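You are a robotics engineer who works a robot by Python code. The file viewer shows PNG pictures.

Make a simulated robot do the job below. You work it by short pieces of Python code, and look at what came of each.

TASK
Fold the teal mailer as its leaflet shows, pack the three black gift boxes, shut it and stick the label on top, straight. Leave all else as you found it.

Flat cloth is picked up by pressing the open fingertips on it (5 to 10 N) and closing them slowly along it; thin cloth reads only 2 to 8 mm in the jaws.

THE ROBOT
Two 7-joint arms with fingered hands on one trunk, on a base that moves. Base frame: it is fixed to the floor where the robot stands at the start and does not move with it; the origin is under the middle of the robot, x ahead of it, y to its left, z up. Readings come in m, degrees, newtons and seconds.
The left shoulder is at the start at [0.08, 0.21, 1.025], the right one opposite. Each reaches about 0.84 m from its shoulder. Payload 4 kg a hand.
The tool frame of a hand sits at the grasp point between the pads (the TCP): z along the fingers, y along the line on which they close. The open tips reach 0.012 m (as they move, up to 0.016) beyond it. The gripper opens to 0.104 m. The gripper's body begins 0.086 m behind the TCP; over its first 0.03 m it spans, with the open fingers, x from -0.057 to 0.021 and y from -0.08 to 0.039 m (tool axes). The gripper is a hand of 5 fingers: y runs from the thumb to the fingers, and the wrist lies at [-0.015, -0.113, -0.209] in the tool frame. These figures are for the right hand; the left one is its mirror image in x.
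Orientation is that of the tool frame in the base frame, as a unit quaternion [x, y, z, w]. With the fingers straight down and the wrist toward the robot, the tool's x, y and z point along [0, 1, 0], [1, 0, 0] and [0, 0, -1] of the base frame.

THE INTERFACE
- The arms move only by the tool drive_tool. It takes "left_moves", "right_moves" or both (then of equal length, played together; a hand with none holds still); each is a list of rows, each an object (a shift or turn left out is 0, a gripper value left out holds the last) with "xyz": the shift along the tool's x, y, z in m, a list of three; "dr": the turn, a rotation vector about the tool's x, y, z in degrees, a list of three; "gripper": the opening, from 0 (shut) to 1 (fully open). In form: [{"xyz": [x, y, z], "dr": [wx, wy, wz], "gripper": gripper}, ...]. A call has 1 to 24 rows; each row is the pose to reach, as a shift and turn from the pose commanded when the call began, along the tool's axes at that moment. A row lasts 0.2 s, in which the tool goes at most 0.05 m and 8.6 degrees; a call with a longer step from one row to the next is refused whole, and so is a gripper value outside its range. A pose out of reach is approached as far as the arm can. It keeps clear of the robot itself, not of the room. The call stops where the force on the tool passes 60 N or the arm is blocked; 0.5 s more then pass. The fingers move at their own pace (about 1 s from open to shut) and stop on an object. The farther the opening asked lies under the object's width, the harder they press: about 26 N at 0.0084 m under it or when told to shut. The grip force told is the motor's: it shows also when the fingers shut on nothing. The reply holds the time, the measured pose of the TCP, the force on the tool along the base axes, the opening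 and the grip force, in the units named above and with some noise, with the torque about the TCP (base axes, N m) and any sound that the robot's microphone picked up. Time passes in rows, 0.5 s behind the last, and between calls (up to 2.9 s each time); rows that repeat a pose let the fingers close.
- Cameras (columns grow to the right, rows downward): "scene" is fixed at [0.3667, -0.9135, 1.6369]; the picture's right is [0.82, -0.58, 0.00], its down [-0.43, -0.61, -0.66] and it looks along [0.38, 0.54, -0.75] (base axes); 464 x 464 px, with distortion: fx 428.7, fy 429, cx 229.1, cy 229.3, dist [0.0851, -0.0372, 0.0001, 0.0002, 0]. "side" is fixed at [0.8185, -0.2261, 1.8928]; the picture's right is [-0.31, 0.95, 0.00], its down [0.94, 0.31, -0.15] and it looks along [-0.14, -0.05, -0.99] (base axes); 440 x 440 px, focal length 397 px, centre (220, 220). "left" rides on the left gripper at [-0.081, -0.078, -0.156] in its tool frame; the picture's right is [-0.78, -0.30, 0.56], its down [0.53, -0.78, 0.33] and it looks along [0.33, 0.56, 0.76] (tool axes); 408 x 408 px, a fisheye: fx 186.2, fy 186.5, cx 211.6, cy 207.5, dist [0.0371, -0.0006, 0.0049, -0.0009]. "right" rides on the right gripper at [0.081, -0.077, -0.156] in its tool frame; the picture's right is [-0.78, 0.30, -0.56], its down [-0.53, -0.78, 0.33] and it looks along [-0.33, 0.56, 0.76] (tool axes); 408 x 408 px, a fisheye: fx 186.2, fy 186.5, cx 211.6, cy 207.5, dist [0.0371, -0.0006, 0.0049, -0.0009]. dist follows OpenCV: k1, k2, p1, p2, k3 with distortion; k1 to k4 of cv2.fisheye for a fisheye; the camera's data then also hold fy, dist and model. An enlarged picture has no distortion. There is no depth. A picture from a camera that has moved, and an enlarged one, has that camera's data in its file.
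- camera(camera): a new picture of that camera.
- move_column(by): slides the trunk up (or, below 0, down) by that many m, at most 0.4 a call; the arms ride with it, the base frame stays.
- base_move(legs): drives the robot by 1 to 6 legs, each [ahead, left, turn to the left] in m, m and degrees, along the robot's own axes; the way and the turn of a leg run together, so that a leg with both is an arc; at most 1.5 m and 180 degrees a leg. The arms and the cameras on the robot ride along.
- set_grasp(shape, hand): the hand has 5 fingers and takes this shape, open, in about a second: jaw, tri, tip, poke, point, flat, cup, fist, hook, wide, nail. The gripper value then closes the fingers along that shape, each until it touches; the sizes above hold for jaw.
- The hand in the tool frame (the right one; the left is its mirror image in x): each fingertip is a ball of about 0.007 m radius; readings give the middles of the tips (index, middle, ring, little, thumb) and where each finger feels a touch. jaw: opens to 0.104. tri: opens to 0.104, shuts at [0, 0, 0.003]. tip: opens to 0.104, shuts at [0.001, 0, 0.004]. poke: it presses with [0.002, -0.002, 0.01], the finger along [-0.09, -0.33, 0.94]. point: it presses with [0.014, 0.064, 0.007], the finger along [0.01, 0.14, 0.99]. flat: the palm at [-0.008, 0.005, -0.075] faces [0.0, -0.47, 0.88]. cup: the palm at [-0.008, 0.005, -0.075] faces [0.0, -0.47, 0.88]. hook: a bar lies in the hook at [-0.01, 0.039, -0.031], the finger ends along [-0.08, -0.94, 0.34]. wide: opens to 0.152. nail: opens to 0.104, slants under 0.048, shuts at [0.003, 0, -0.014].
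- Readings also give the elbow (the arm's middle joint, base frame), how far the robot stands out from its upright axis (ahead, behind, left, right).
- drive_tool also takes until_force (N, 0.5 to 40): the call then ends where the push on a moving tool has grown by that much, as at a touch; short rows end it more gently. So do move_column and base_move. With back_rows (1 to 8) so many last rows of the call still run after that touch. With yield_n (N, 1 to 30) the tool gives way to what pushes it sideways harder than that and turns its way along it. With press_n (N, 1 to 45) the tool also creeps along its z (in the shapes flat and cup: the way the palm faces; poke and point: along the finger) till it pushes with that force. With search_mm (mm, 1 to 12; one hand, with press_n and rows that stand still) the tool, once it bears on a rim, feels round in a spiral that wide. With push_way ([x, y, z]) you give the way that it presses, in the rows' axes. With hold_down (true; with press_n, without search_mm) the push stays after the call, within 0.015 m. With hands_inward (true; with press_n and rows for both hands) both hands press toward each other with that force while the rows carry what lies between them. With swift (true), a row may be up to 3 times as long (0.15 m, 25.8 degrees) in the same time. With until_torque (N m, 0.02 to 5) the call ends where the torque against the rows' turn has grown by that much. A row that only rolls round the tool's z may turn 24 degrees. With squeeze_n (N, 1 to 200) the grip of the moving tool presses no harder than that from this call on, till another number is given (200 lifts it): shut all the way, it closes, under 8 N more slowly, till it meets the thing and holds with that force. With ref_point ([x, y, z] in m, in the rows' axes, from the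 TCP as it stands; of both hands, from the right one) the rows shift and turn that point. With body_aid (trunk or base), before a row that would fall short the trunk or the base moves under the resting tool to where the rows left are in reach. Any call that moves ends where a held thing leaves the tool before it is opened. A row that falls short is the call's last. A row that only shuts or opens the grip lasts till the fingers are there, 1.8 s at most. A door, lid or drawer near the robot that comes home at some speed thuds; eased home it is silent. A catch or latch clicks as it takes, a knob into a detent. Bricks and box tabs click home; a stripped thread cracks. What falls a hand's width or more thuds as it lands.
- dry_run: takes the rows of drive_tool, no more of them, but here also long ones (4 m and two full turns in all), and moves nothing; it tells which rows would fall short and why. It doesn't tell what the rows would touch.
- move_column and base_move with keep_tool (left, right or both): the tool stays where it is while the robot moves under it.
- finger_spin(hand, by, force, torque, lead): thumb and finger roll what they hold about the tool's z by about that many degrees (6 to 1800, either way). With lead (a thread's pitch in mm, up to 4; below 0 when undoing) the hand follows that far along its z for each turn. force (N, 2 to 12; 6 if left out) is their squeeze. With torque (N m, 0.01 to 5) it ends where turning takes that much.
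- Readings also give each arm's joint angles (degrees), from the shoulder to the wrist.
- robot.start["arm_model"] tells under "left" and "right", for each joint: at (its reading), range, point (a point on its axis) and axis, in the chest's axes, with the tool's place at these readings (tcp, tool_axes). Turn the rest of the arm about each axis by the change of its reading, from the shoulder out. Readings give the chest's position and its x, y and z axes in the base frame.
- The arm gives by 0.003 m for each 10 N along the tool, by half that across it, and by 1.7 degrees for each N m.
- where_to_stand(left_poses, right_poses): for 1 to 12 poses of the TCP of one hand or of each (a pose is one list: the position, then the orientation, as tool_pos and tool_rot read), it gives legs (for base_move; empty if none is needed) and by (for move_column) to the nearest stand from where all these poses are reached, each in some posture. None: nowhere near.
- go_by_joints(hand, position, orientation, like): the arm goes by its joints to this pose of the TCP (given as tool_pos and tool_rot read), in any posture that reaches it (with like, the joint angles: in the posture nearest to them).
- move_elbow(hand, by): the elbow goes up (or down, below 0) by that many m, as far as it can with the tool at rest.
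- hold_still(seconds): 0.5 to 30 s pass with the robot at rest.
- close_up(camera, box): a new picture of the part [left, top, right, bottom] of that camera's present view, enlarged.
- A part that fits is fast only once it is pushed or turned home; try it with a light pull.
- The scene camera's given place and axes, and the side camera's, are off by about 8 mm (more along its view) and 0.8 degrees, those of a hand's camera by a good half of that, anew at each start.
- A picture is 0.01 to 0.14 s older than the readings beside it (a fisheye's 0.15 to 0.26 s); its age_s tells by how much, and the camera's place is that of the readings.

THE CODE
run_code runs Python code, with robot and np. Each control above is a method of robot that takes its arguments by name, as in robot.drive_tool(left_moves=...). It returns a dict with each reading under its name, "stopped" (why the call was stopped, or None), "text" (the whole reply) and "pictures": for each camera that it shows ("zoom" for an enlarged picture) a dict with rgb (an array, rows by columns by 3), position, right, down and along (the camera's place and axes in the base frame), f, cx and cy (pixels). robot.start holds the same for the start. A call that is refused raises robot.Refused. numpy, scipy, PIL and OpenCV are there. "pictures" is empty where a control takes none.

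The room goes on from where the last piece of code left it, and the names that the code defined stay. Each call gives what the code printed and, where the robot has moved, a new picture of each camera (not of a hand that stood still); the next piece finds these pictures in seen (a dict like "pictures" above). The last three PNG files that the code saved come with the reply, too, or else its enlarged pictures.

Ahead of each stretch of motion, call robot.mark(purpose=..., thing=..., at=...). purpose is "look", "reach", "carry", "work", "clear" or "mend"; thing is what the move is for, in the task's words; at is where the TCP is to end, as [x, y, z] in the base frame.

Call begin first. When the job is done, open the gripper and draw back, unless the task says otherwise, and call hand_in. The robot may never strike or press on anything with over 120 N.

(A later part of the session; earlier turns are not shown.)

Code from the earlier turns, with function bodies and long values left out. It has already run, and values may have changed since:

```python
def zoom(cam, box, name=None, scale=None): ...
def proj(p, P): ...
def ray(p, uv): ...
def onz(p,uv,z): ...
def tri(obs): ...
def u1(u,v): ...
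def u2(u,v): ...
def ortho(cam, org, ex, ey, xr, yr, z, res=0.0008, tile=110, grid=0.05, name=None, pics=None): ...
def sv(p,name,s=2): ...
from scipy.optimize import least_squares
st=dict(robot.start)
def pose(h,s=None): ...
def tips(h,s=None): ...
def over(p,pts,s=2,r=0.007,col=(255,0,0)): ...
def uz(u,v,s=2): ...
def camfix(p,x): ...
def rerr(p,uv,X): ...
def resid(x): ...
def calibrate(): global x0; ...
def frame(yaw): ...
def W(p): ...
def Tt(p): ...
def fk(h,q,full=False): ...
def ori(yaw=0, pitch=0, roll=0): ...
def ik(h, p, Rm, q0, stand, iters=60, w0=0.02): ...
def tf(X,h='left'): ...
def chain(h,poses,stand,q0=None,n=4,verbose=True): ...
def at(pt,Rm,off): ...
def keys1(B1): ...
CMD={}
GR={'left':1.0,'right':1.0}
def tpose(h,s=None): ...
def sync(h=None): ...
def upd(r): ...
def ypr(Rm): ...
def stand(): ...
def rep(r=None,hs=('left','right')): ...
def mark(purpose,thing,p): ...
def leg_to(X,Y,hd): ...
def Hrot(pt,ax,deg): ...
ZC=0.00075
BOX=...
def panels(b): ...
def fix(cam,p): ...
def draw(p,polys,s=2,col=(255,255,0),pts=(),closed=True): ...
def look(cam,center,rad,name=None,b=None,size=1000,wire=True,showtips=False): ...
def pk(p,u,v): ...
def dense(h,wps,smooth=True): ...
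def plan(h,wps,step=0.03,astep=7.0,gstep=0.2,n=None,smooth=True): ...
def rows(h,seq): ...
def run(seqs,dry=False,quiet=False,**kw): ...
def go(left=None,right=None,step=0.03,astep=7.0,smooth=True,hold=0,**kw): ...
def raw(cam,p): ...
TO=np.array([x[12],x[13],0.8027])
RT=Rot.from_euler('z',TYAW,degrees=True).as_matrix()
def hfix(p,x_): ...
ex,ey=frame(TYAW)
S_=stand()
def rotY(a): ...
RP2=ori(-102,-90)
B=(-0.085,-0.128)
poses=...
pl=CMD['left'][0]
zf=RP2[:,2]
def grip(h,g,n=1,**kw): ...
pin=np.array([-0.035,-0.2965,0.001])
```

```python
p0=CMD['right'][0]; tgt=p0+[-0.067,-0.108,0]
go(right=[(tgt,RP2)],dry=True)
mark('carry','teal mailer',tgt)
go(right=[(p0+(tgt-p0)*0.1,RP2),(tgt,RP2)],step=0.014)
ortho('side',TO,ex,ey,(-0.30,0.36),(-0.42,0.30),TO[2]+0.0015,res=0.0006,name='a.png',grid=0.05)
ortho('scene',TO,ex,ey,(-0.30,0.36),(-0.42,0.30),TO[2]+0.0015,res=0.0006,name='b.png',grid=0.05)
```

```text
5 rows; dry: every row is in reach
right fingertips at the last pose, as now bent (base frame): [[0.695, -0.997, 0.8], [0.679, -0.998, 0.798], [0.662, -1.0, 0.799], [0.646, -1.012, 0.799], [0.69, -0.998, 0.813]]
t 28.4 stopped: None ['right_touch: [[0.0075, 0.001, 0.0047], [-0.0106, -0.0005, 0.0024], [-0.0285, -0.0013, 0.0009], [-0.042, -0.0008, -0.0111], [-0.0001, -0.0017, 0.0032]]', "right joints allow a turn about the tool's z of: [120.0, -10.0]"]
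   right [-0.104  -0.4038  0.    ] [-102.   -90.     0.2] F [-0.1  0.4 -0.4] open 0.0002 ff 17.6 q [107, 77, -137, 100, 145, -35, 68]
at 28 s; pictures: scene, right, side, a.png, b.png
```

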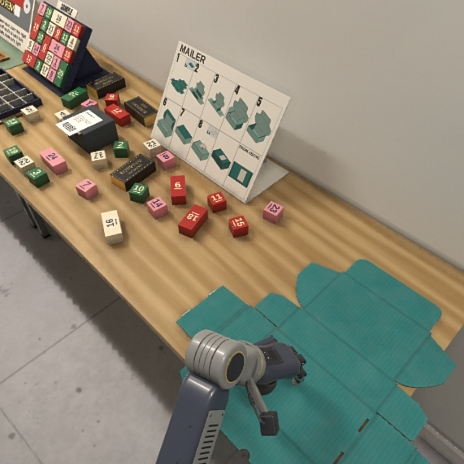

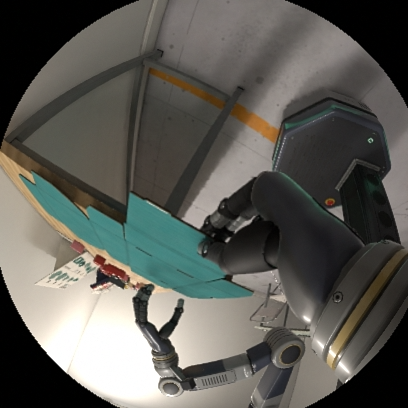

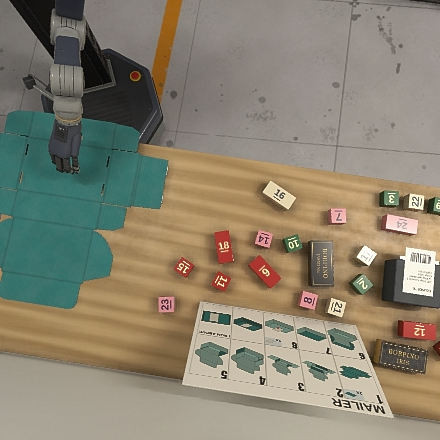

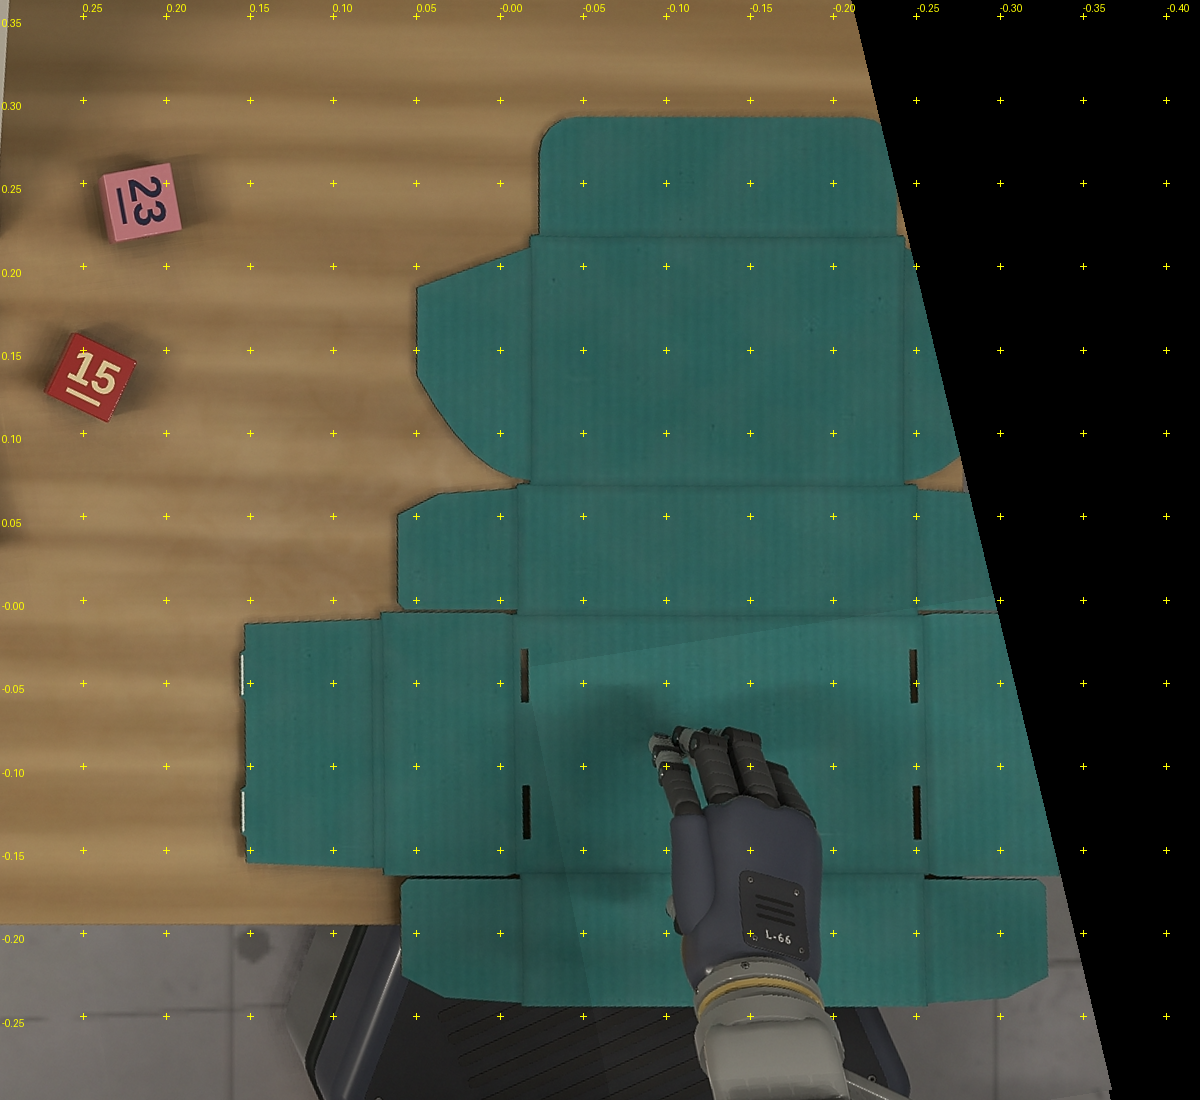

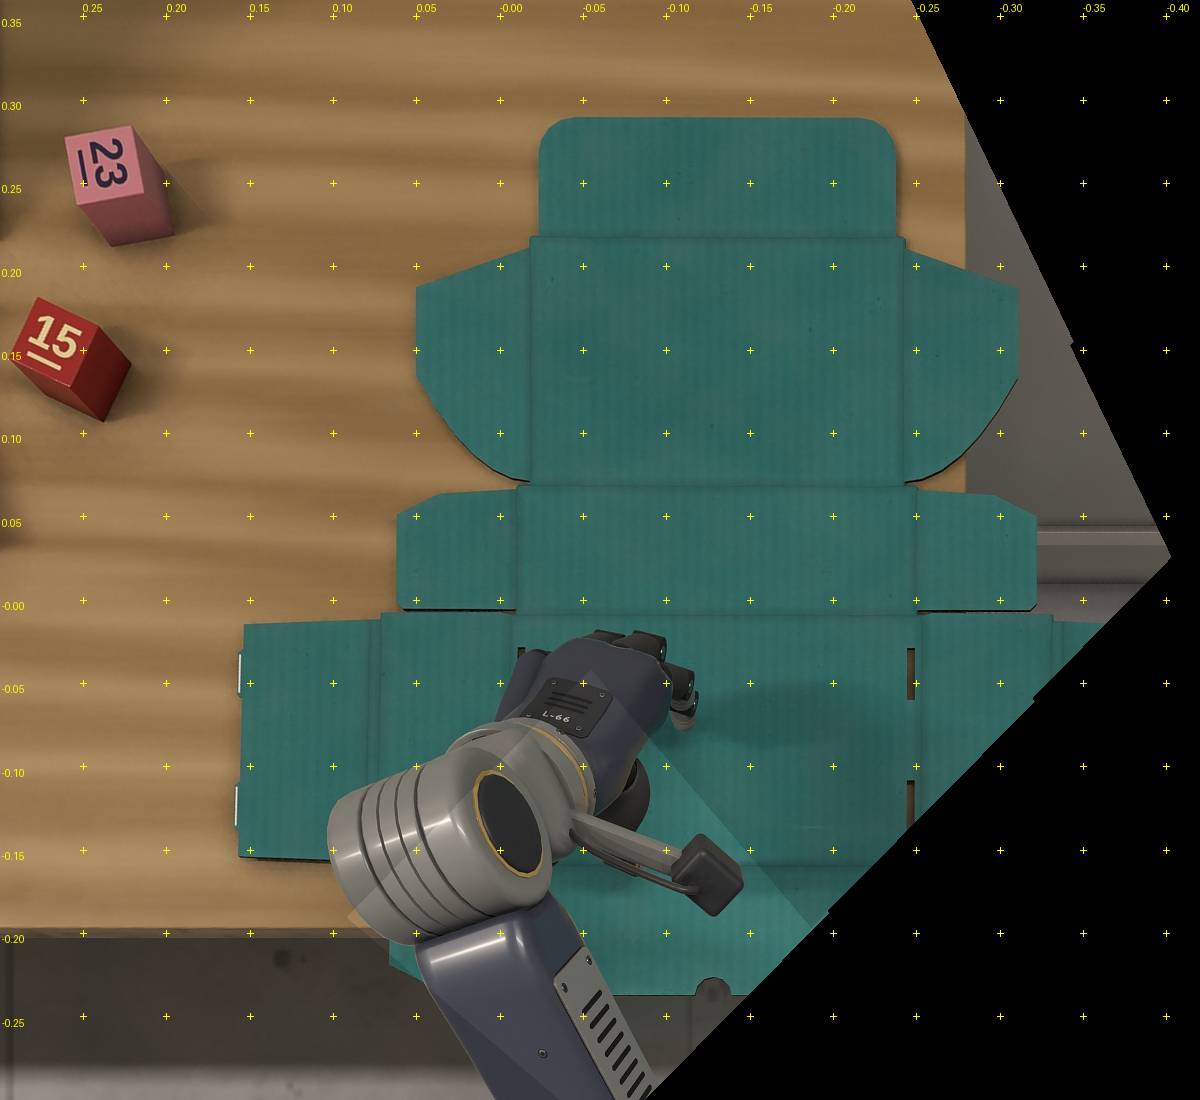

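```python
BOX.update(x=-0.0855,y=-0.130,yaw=-0.1)
sync()
p0=CMD['right'][0]; pin=np.array([0.16,-0.297,0.0005])
mark('reach','lid side flap of the mailer',pin)
wr=[(p0+[0,-0.004,0],RP2,0.5),(p0+[0.02,-0.02,-0.003],RP2,0.55),((0.07,-0.39,-0.002),RP2,0.5),(pin-RP2[:,2]*0.03,RP2,0.4)]
wl=[((-0.14,-0.105,0.04),ori(-12)),((-0.14,-0.105,0.017),ori(-10))]
go(left=wl,right=wr,dry=True)
go(left=wl,right=wr,step=0.025)
mark('work','hold the mailer base down',(-0.14,-0.105,0.012))
run({'left':[(CMD['left'][0]-[0,0,0.004],CMD['left'][1],GR['left'])]*4},press_n=10,hold_down=True)
look('side',(0.0,-0.13,0),0.3,'a.png');look('right',(0.1,-0.29,0),0.12,'b.png',showtips=True)
```

```text
13 rows; dry: every row is in reach
left fingertips at the last pose, as now bent (base frame): [[0.646, -0.72, 0.816], [0.645, -0.703, 0.816], [0.646, -0.687, 0.82], [0.647, -0.672, 0.833], [0.56, -0.714, 0.817]]
right fingertips at the last pose, as now bent (base frame): [[0.937, -0.877, 0.797], [0.92, -0.877, 0.798], [0.902, -0.879, 0.799], [0.887, -0.891, 0.8], [0.931, -0.878, 0.81]]
t 31.9 stopped: None ["left joints allow a turn about the tool's z of: [70.0, -200.0]", "right joints allow a turn about the tool's z of: [30.0, -130.0]"]
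   left [-0.139  -0.1055  0.0176] [-10.2   0.2   0.2] F [-0.8  0.3  0.1] open 0.07 ff 0.0 q [-74, 20, 59, 108, -3, -83, -23]
   right [ 0.1522 -0.3257  0.0028] [-101.9  -90.    -0.1] F [-0.8  0.1 -0.4] open 0.0422 ff 0.0 q [61, 65, -101, 50, 137, -52, 86]
t 33.2 stopped: None ['left_touch: [-, [0.0082, 0.042, 0.012], -, -, [-0.0031, -0.0488, 0.011]]', "left joints allow a turn about the tool's z of: [70.0, -200.0]"]
   left [-0.1378 -0.1053  0.0123] [-10.2   0.5   0.2] F [ 1.8 -0.6 10.2] open 0.0729 ff 2.5 q [-74, 19, 59, 107, -3, -82, -23]
at 33 s; pictures: scene, right, left, side, a.png, b.png
```

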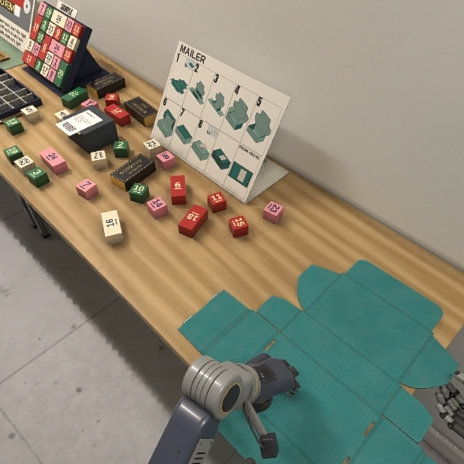

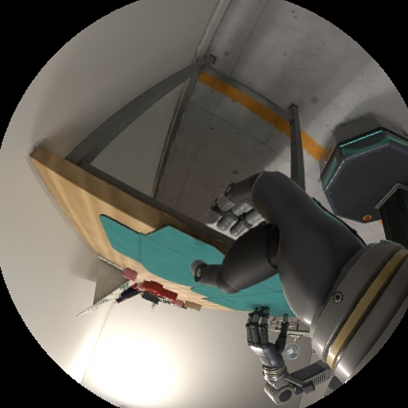

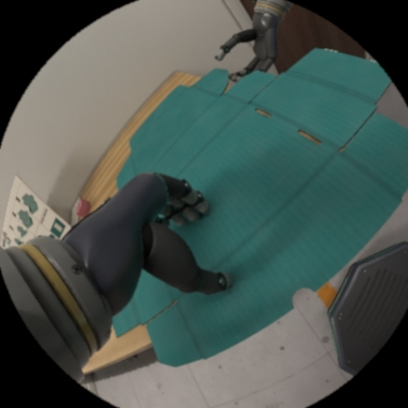

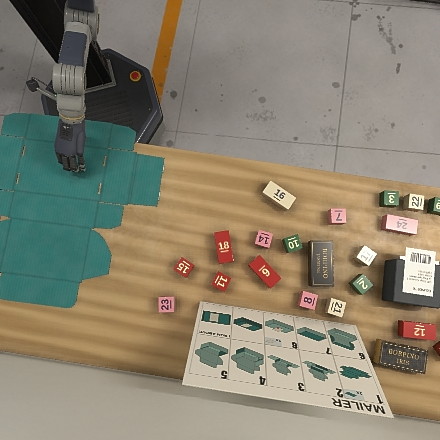

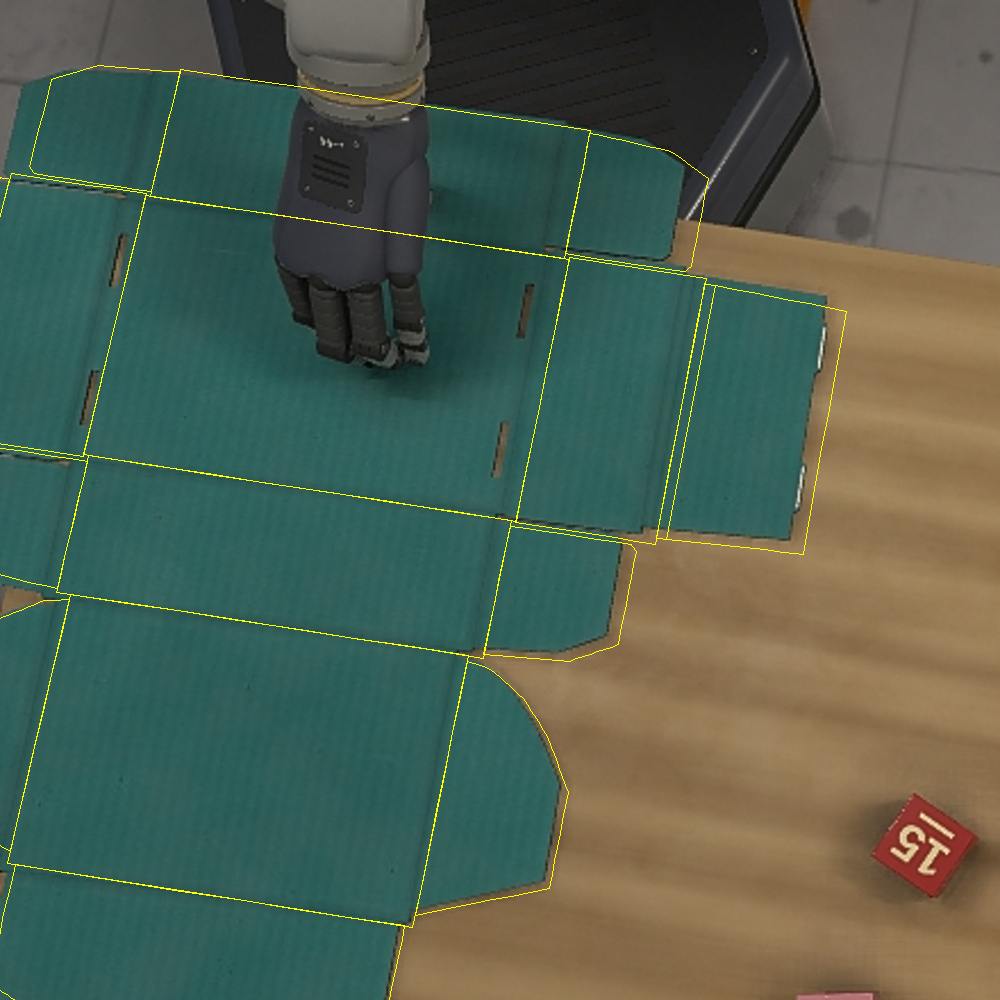

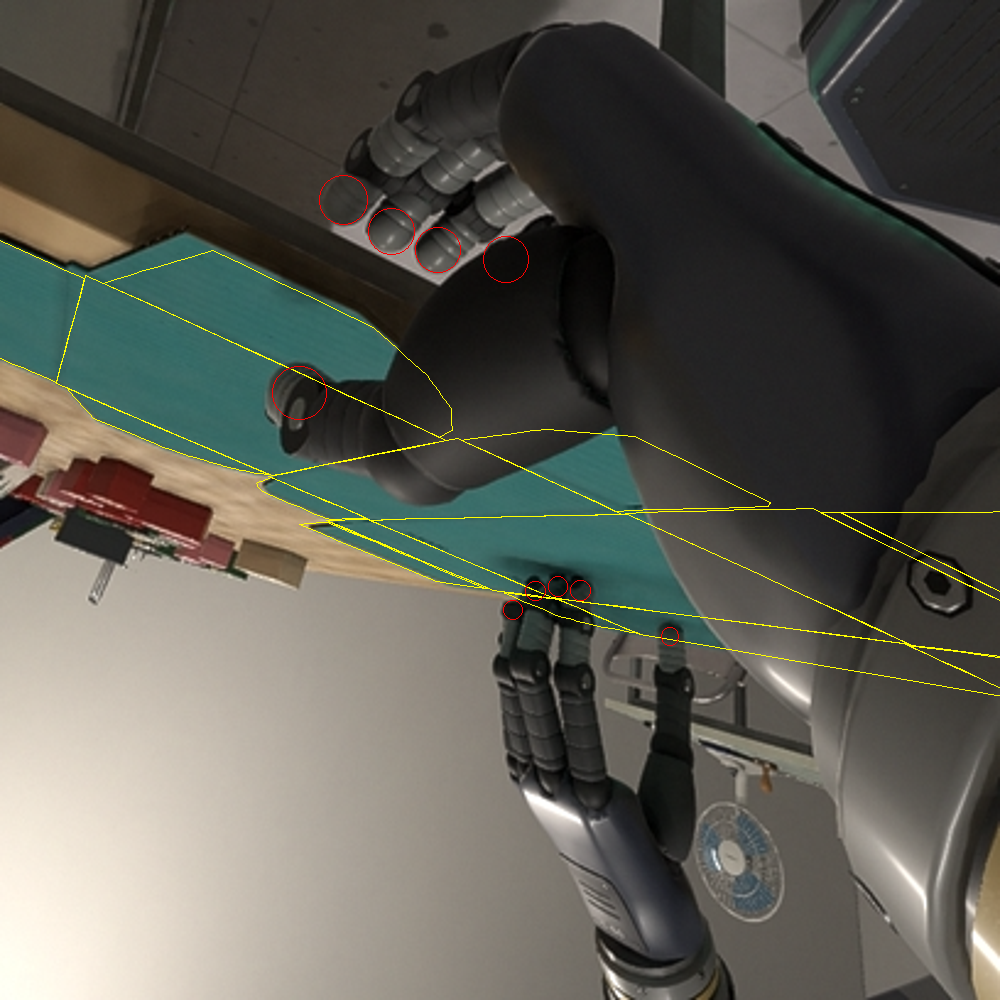

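```python
def bp(b,panel,xy,z=ZC):
    M=panels(b)[panel][0]; return (M@np.array([xy[0],xy[1],z,1]))[:3]
def fit(obs,keys,b=None,prior=None,verbose=True):
    b=dict(b or BOX); sc=lambda k_: 0.001 if k_ in('x','y','z') else 1.0
    def f(v):
        bb=dict(b); bb.update({k_:v[i]*sc(k_) for i,k_ in enumerate(keys)}); Pn=panels(bb); r=[]
        for p,uv,pan,xy in obs:
            X=W((Pn[pan][0]@np.array([xy[0],xy[1],ZC,1]))[:3]); d=ray(p,pk(p,*uv)[1]); r.append(np.cross(X-p['position'],d)/0.001)
        r.append([(v[i]-b[k_]/sc(k_))/30 for i,k_ in enumerate(keys)])
        return np.concatenate(r)
    sol=least_squares(f,[b[k_]/sc(k_) for k_ in keys],loss='soft_l1',f_scale=1.5)
    sd=np.sqrt(np.diag(np.linalg.inv(sol.jac.T@sol.jac)))
    for i,k_ in enumerate(keys): b[k_]=round(float(sol.x[i]*sc(k_)),4)
    if verbose: print({k_:(b[k_],round(float(sd[i]),1)) for i,k_ in enumerate(keys)}); print('res mm',np.round(np.linalg.norm(sol.fun[:3*len(obs)].reshape(-1,3),axis=1),1))
    return b
a=look('side',(0.0,-0.13,0),0.3)
BOX=fit([(a,(526,310),'base',(-.04,.116)),(a,(501,450),'base',(.04,.116)),(a,(119,259),'base',(-.04,-.116)),(a,(89,397),'base',(.04,-.116)),(a,(827,296),'iL',(-.0705,.283)),(a,(790,539),'iL',(.0705,.283)),(a,(546,880),'dL',(.272,.18))],['x','y','yaw'])
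print(bp(BOX,'dR',(.22,-.18)),bp(BOX,'dR',(.272,-.18)))
look('scene',(0.03,-0.15,0),0.3,'a.png'); look('left',(-0.08,-0.3,0),0.2,'b.png')
```

```text
{'x': (-0.085, 0.5), 'y': (-0.1409, 0.5), 'yaw': (1.4495, 0.1)}
res mm [0.8 0.9 1.3 1.4 0.3 0.4 0.9]
[ 0.1395 -0.3153  0.0008] [ 0.1915 -0.314   0.0008]
at 33 s; pictures: a.png, b.png
```

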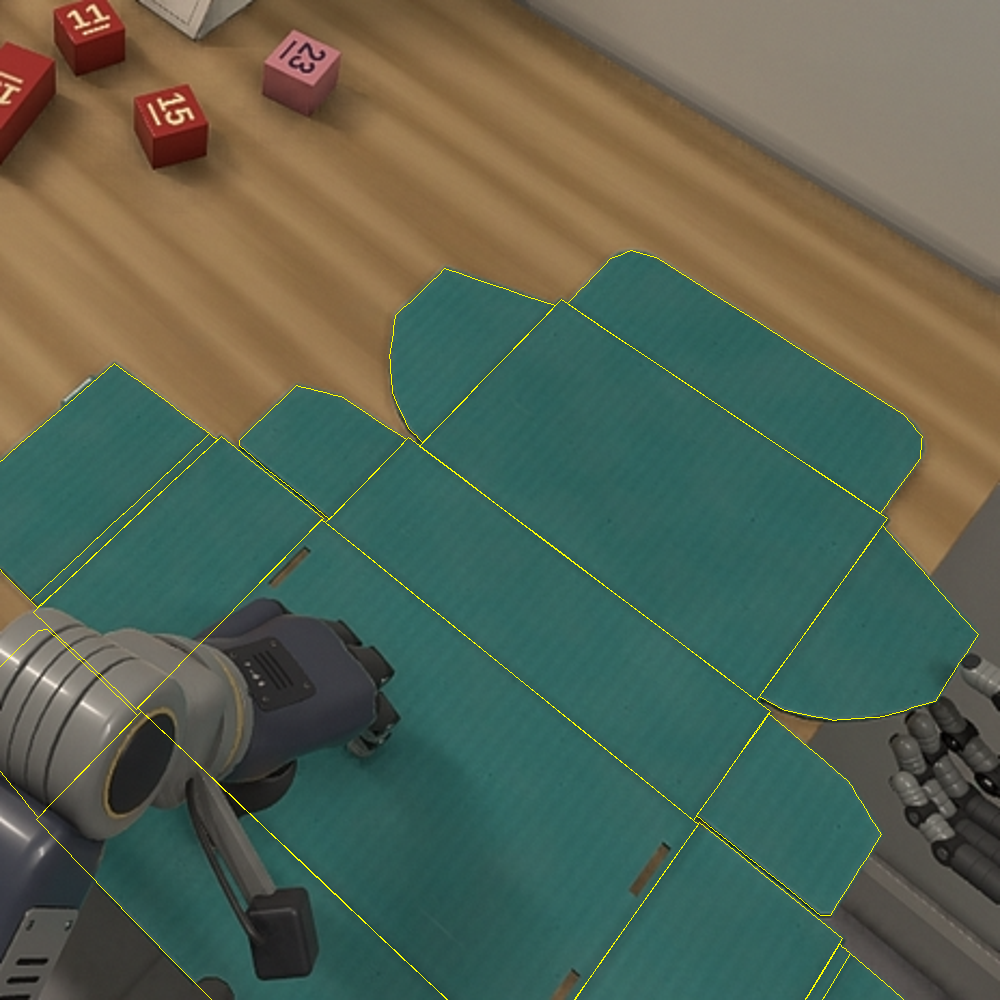

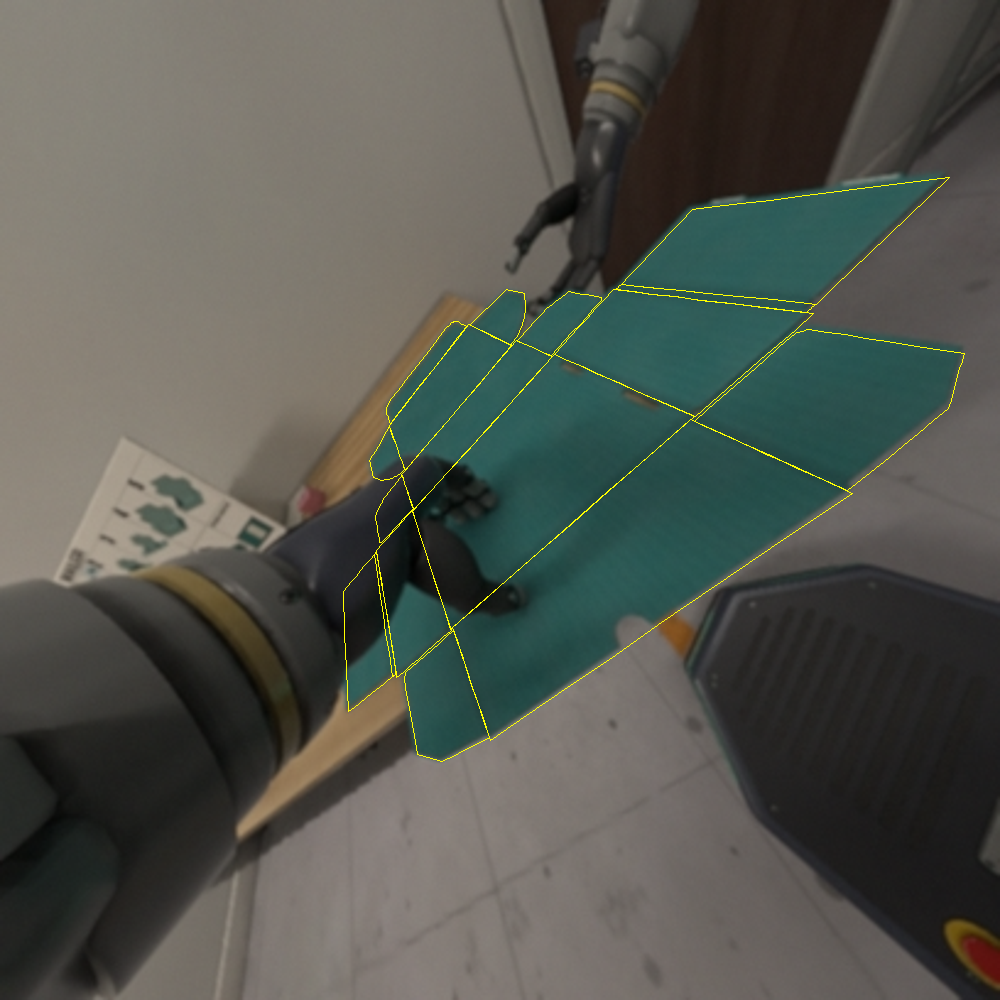

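```python
sync('right')
pin=np.array([0.168,-0.2985,0.0005])
mark('reach','lid side flap of the mailer',pin)
go(right=[(pin,RP2,0.22)],step=0.012)
grip('right',0.0,squeeze_n=14)
sync('right')
def about(pose_,pt,ax,deg):
    M=Hrot(pt,np.array(ax)/np.linalg.norm(ax),deg); return (M[:3,:3]@pose_[0]+M[:3,3], M[:3,:3]@pose_[1])
def baxis(b,v): return panels(b)['base'][0][:3,:3]@np.array(v,float)
cB=bp(BOX,'base',(.0765,0)); aB=baxis(BOX,(0,-1,0)); P0=CMD['right']
seq=[about(P0,cB,aB,a)+(0.0,) for a in [2,5,9,14,20,26,32,38,44,50,56,62,68,74,80,86,92,97,102,106,109,111,112]]
run({'right':seq},dry=True)
```

```text
t 34.3 stopped: None ['left_touch: [[-0.0093, 0.0429, 0.0121], [0.0081, 0.0417, 0.0115], -, -, [-0.0032, -0.0478, 0.0104]]', "right joints allow a turn about the tool's z of: [30.0, -120.0]"]
   right [ 0.1677 -0.2986 -0.0006] [-102.  -90.    0.] F [-0.5  0.3  0.2] open 0.027 ff 5.0 q [55, 64, -98, 44, 138, -52, 87]
t 36.0 stopped: None ['left_touch: [[-0.0093, 0.0452, 0.0116], [0.007, 0.0417, 0.0121], -, -, [-0.0035, -0.0466, 0.0111]]', 'right_touch: [[0.0062, 0.0012, 0.004], [-0.0117, 0.0017, 0.0039], [-0.0272, 0.0005, 0.0], [-0.0417, -0.0005, -0.0117], [0.0003, -0.0021, 0.0023]]', "right joints allow a turn about the tool's z of: [30.0, -120.0]"]
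   right [ 0.1678 -0.2986 -0.0005] [-102.   -90.     0.2] F [ 0.6 -0.3  0.8] open 0.0001 ff 13.7 q [55, 64, -98, 44, 138, -52, 87]
23 rows; dry: every row is in reach
right fingertips at the last pose, as now bent (base frame): [[0.714, -0.894, 0.973], [0.719, -0.889, 0.957], [0.725, -0.888, 0.941], [0.732, -0.895, 0.926], [0.704, -0.896, 0.962]]
at 36 s; pictures: scene, right, left, side
```

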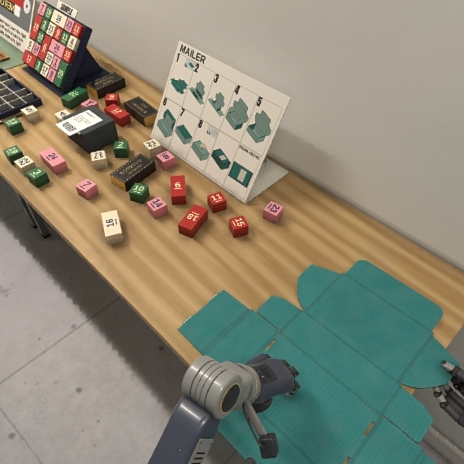

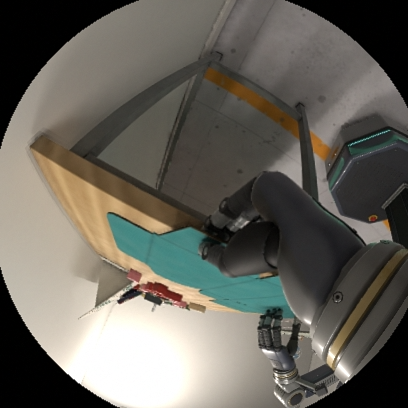

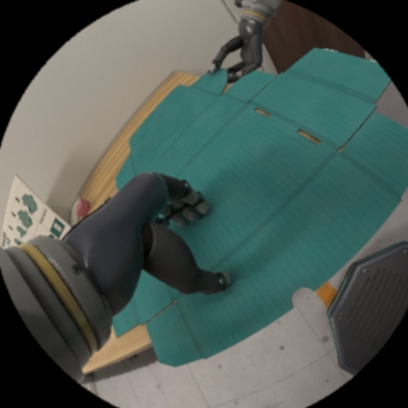

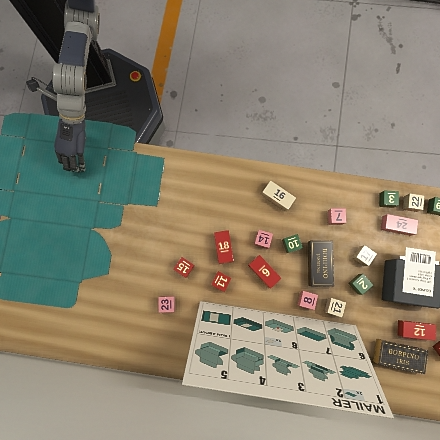

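```python
mark('work','back wall of the mailer',about(P0,cB,aB,112)[0])
run({'right':[about(P0,cB,aB,a)+(0.0,) for a in [2,5,9,14,20,26,32,38,44,50]]})
BOX['B']=50
a=look('side',(0.0,-0.13,0.05),0.28,'a.png'); b_=look('scene',(0.0,-0.13,0.05),0.28,'b.png'); print(st['left_force'])
```

```text
t 38.5 stopped: None ['left_touch: [-, [0.0106, 0.0412, 0.0113], -, -, -]', 'right_touch: [[0.0055, 0.0009, 0.0051], [-0.0114, 0.0022, 0.0052], [-0.0282, 0.0013, 0.0006], [-0.0417, -0.0005, -0.0115], [0.0006, -0.0022, 0.0016]]', "right joints allow a turn about the tool's z of: [110.0, -120.0]"]
   right [ 0.1099 -0.3019  0.132 ] [-108.7 -105.3   48. ] F [ 0.8  1.2 -3.1] open 0.0001 ff 13.7 q [84, 54, -95, 86, 124, -25, 55]
[-1.7, -1.4, 11.0]
at 38 s; pictures: scene, right, side, a.png, b.png
```

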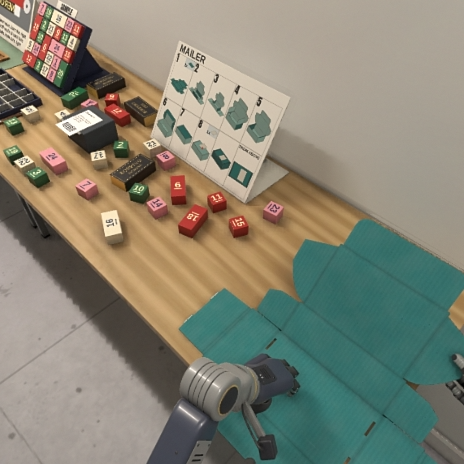

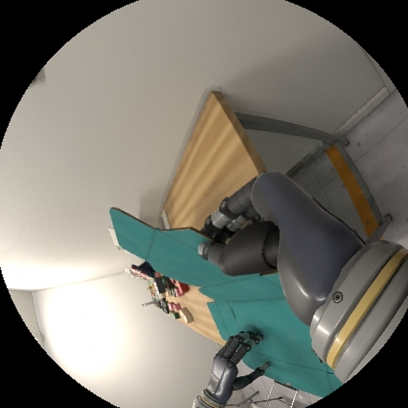

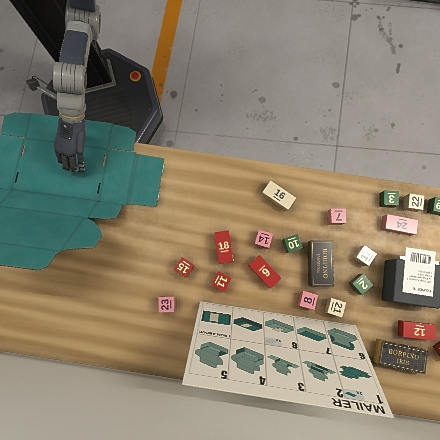

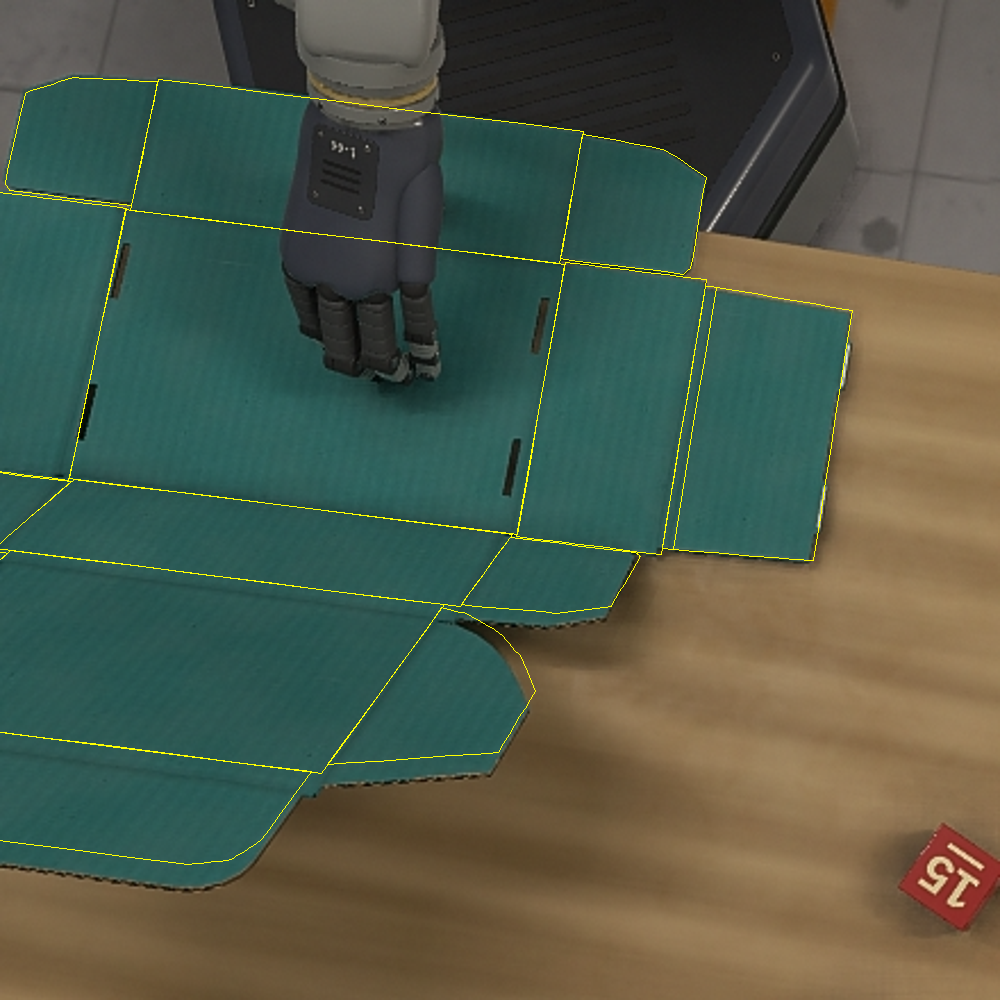

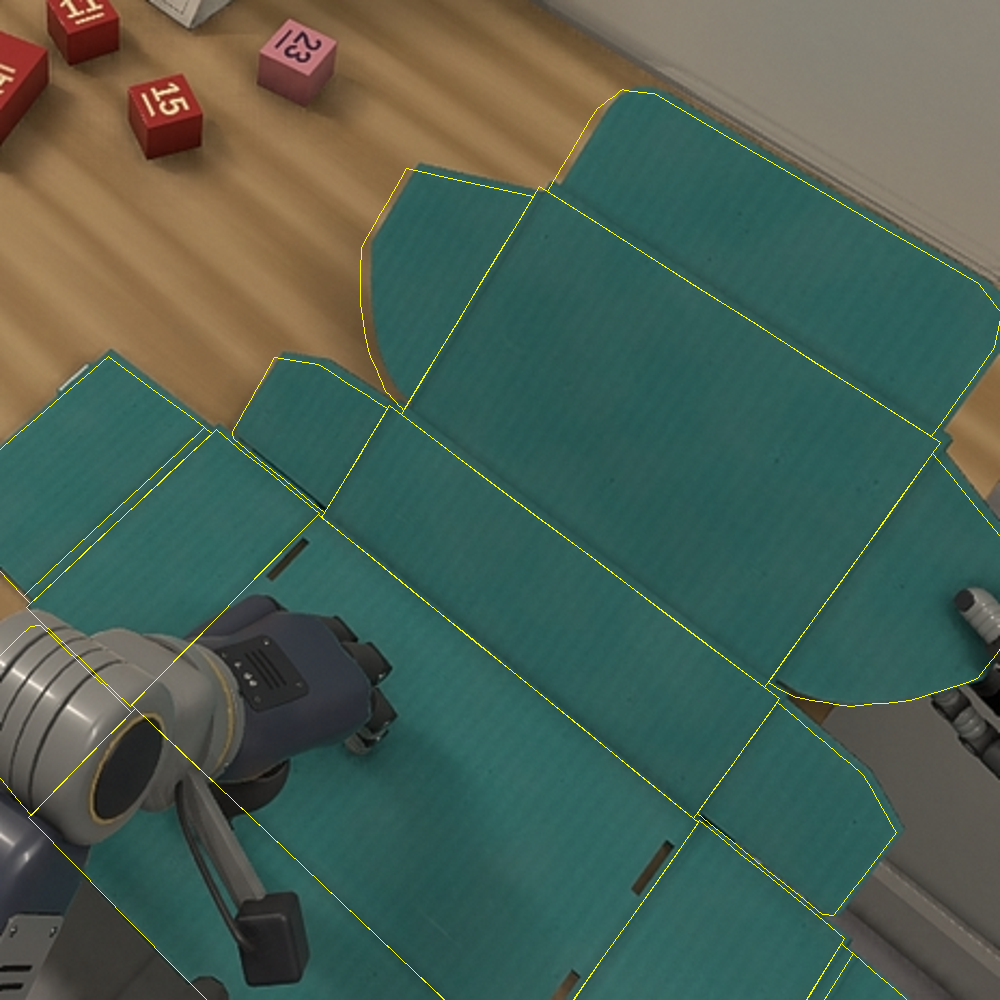

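```python
r=upd(robot.hold_still(seconds=1.0)); rep(r)
F=np.array(r['right_force'])@RT; M=np.array(r['right_ft_torque'])@RT; p,_=tpose('right')
print(F,M,'moment about crease',(np.cross(p-cB,F)+M)@aB, 'left torque',np.array(r['left_ft_torque'])@RT)
sync('left')
run({'left':[(CMD['left'][0],CMD['left'][1],GR['left'])]*3},press_n=20,hold_down=True)
F=np.array(st['right_force'])@RT; M=np.array(st['right_ft_torque'])@RT; print(F,M,(np.cross(p-cB,F)+M)@aB)
```

```text
t 39.5 stopped: None ['left_touch: [-, [0.0093, 0.0412, 0.0117], -, -, -]', 'right_touch: [[0.0061, 0.0013, 0.0048], [-0.0112, 0.0024, 0.0051], [-0.0282, 0.0007, 0.0007], [-0.0419, 0.0001, -0.0115], [0.0002, -0.0019, 0.0019]]']
   left [-0.1387 -0.105   0.0142] [-10.3   1.3   0.3] F [-2.3 -1.3 10.5] open 0.0692 ff 0.1 q [-75, 18, 59, 108, -2, -81, -23]
   right [ 0.11   -0.3017  0.1319] [-109.  -105.5   48. ] F [-0.4 -0.4 -4.4] open 0.0001 ff 14.2 q [83, 53, -95, 85, 124, -26, 55]
[-0.3815 -0.4409 -4.4   ] [-0.0682 -0.0998 -0.02  ] moment about crease -0.3539295822446573 left torque [ 0.0113 -0.4588 -0.02  ]
t 40.3 stopped: None ['left_touch: [-, [0.0085, 0.042, 0.0116], -, -, [-0.0035, -0.0478, 0.0106]]', 'right_touch: [[0.0061, 0.0018, 0.0057], [-0.0114, 0.0009, 0.0041], [-0.0279, 0.0014, 0.0013], [-0.0434, 0.0004, -0.0115], [-0.0002, -0.0027, 0.0027]]', "left joints allow a turn about the tool's z of: [70.0, -200.0]"]
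   left [-0.1386 -0.1064  0.013 ] [-10.2   1.5   0.4] F [-2.4 -1.1 20.3] open 0.0687 ff 0.1 q [-75, 18, 59, 108, -2, -80, -23]
[-0.0641  0.2142 -5.1   ] [-0.0224 -0.1281 -0.01  ] -0.4483572627051918
at 40 s; pictures: scene, side
```

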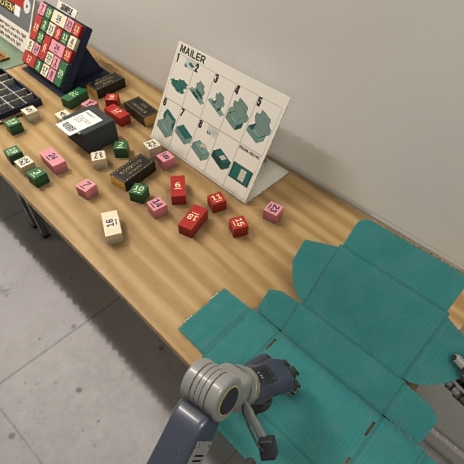

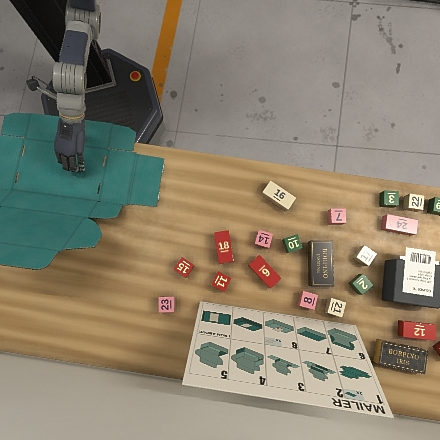

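```python
mark('work','back wall of the mailer',about(P0,cB,aB,112)[0])
def arcB(a,dr=0.0):
    p,Rm=about((P0[0]-baxis(BOX,(1,0,0))*dr,P0[1]),cB,aB,a); return (p,Rm,0.0)
run({'right':[arcB(a,min(0.001,0.001*(a-50)/20)) for a in [53,58,64,70,76,82,88,94,99,104,108,111,112,112,112,112]]})
def momB():
    F=np.array(st['right_force'])@RT; M=np.array(st['right_ft_torque'])@RT; p,_=tpose('right'); print(F,M,'moment',(np.cross(p-cB,F)+M)@aB, 'left F',np.array(st['left_force'])@RT)
momB()
BOX['B']=112
a=look('side',(-0.07,-0.13,0.08),0.28,'a.png'); b_=look('left',(-0.03,-0.25,0.08),0.25,'b.png')
```

```text
!! off right [ 0.0026 -0.004   0.003 ] 0.4
t 45.6 stopped: None ['left_touch: [-, [0.0079, 0.0452, 0.0123], -, -, [-0.0033, -0.0499, 0.0109]]', 'right_touch: [[0.0061, 0.0011, 0.0042], [-0.0122, 0.0008, 0.0045], [-0.0276, 0.0009, 0.0006], -, [0.0004, -0.0025, 0.0013]]', "right joints allow a turn about the tool's z of: [210.0, -90.0]"]
   right [-0.0647 -0.3085  0.163 ] [124.7 120.7  64.3] F [ 2.1 -1.4 -2.6] open 0.0001 ff 13.9 q [75, -10, -30, 94, 110, -82, -19]
[ 2.0937 -1.3807 -2.6   ] [-0.0017 -0.0099 -0.05  ] moment -0.1668627822034872 left F [ 2.3814 -0.3143 19.5   ]
at 46 s; pictures: scene, right, left, side, a.png, b.png
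```

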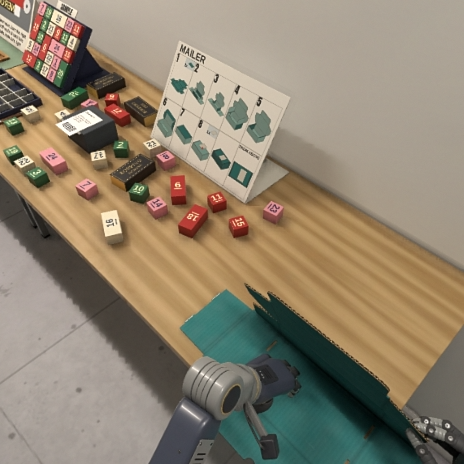

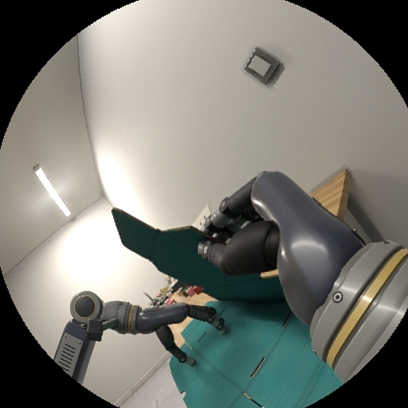

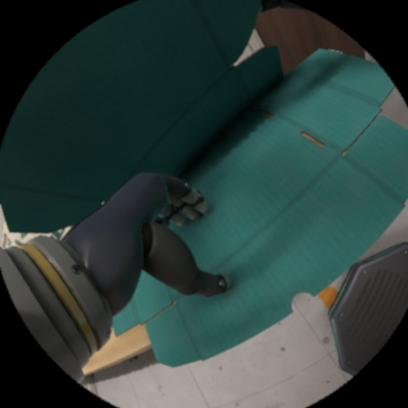

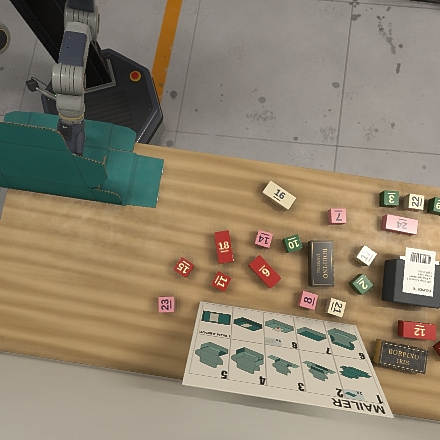

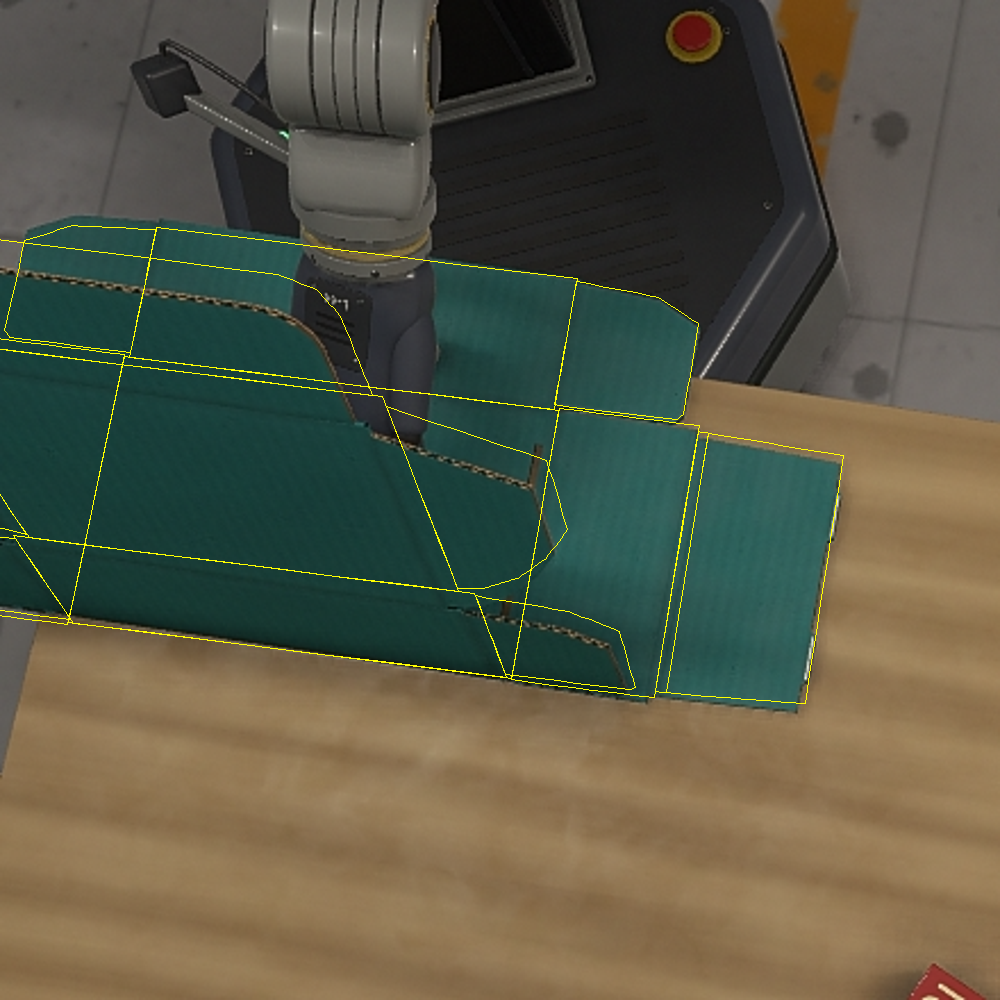

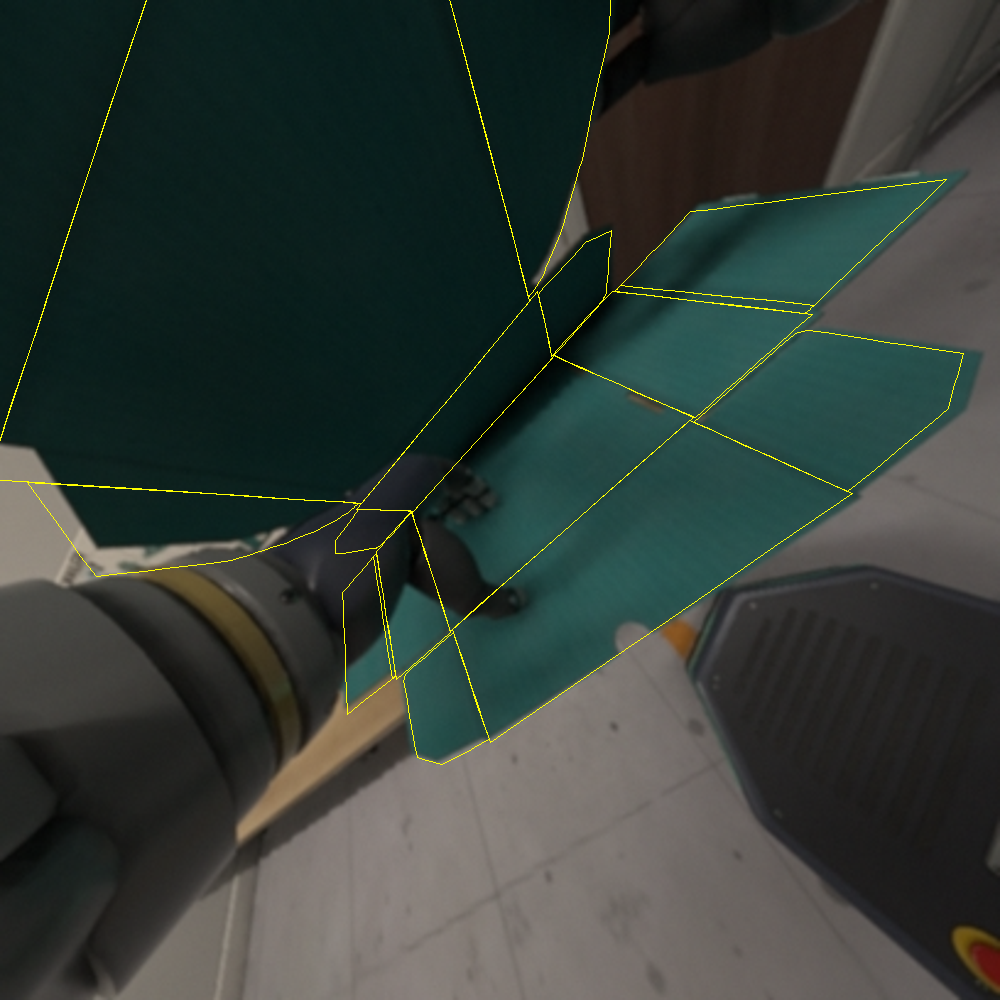

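```python
b1=fit([(a,(609,646),'eBL',(.136,.1915)),(a,(531,486),'dL',(.272,.18)),(a,(369,425),'lid',(.3035,.1115)),(a,(841,462),'iL',(-.0705,.283)),(a,(797,712),'iL',(.0705,.283)),(a,(162,220),'F',(-.1535,-.1197))],['x','y','yaw','B','lid'])
BOX=b1
mark('clear','lid side flap of the mailer',CMD['right'][0])
grip('right',1.0,n=2)
a=look('side',(-0.05,-0.13,0.08),0.28,'a.png'); b_=look('scene',(-0.02,-0.13,0.12),0.28,'b.png',showtips=True)
```

```text
{'x': (-0.087, 0.7), 'y': (-0.1431, 0.5), 'yaw': (0.1342, 0.2), 'B': (105.6507, 1.3), 'lid': (3.9168, 1.9)}
res mm [0.2 1.3 0.9 0.8 0.6 0.5]
t 52.0 stopped: None ['left_touch: [-, [0.0076, 0.0417, 0.012], -, -, [-0.0035, -0.0489, 0.0114]]', 'right_touch: [[0.0086, 0.0408, -0.0157], -, -, -, -]', "right joints allow a turn about the tool's z of: [210.0, -90.0]"]
   right [-0.0643 -0.3066  0.1593] [124.1 119.8  64.3] F [-0.5 -0.1  0.4] open 0.095 ff 0.0 q [75, -10, -31, 93, 110, -82, -20]
at 53 s; pictures: scene, right, side, a.png, b.png
```

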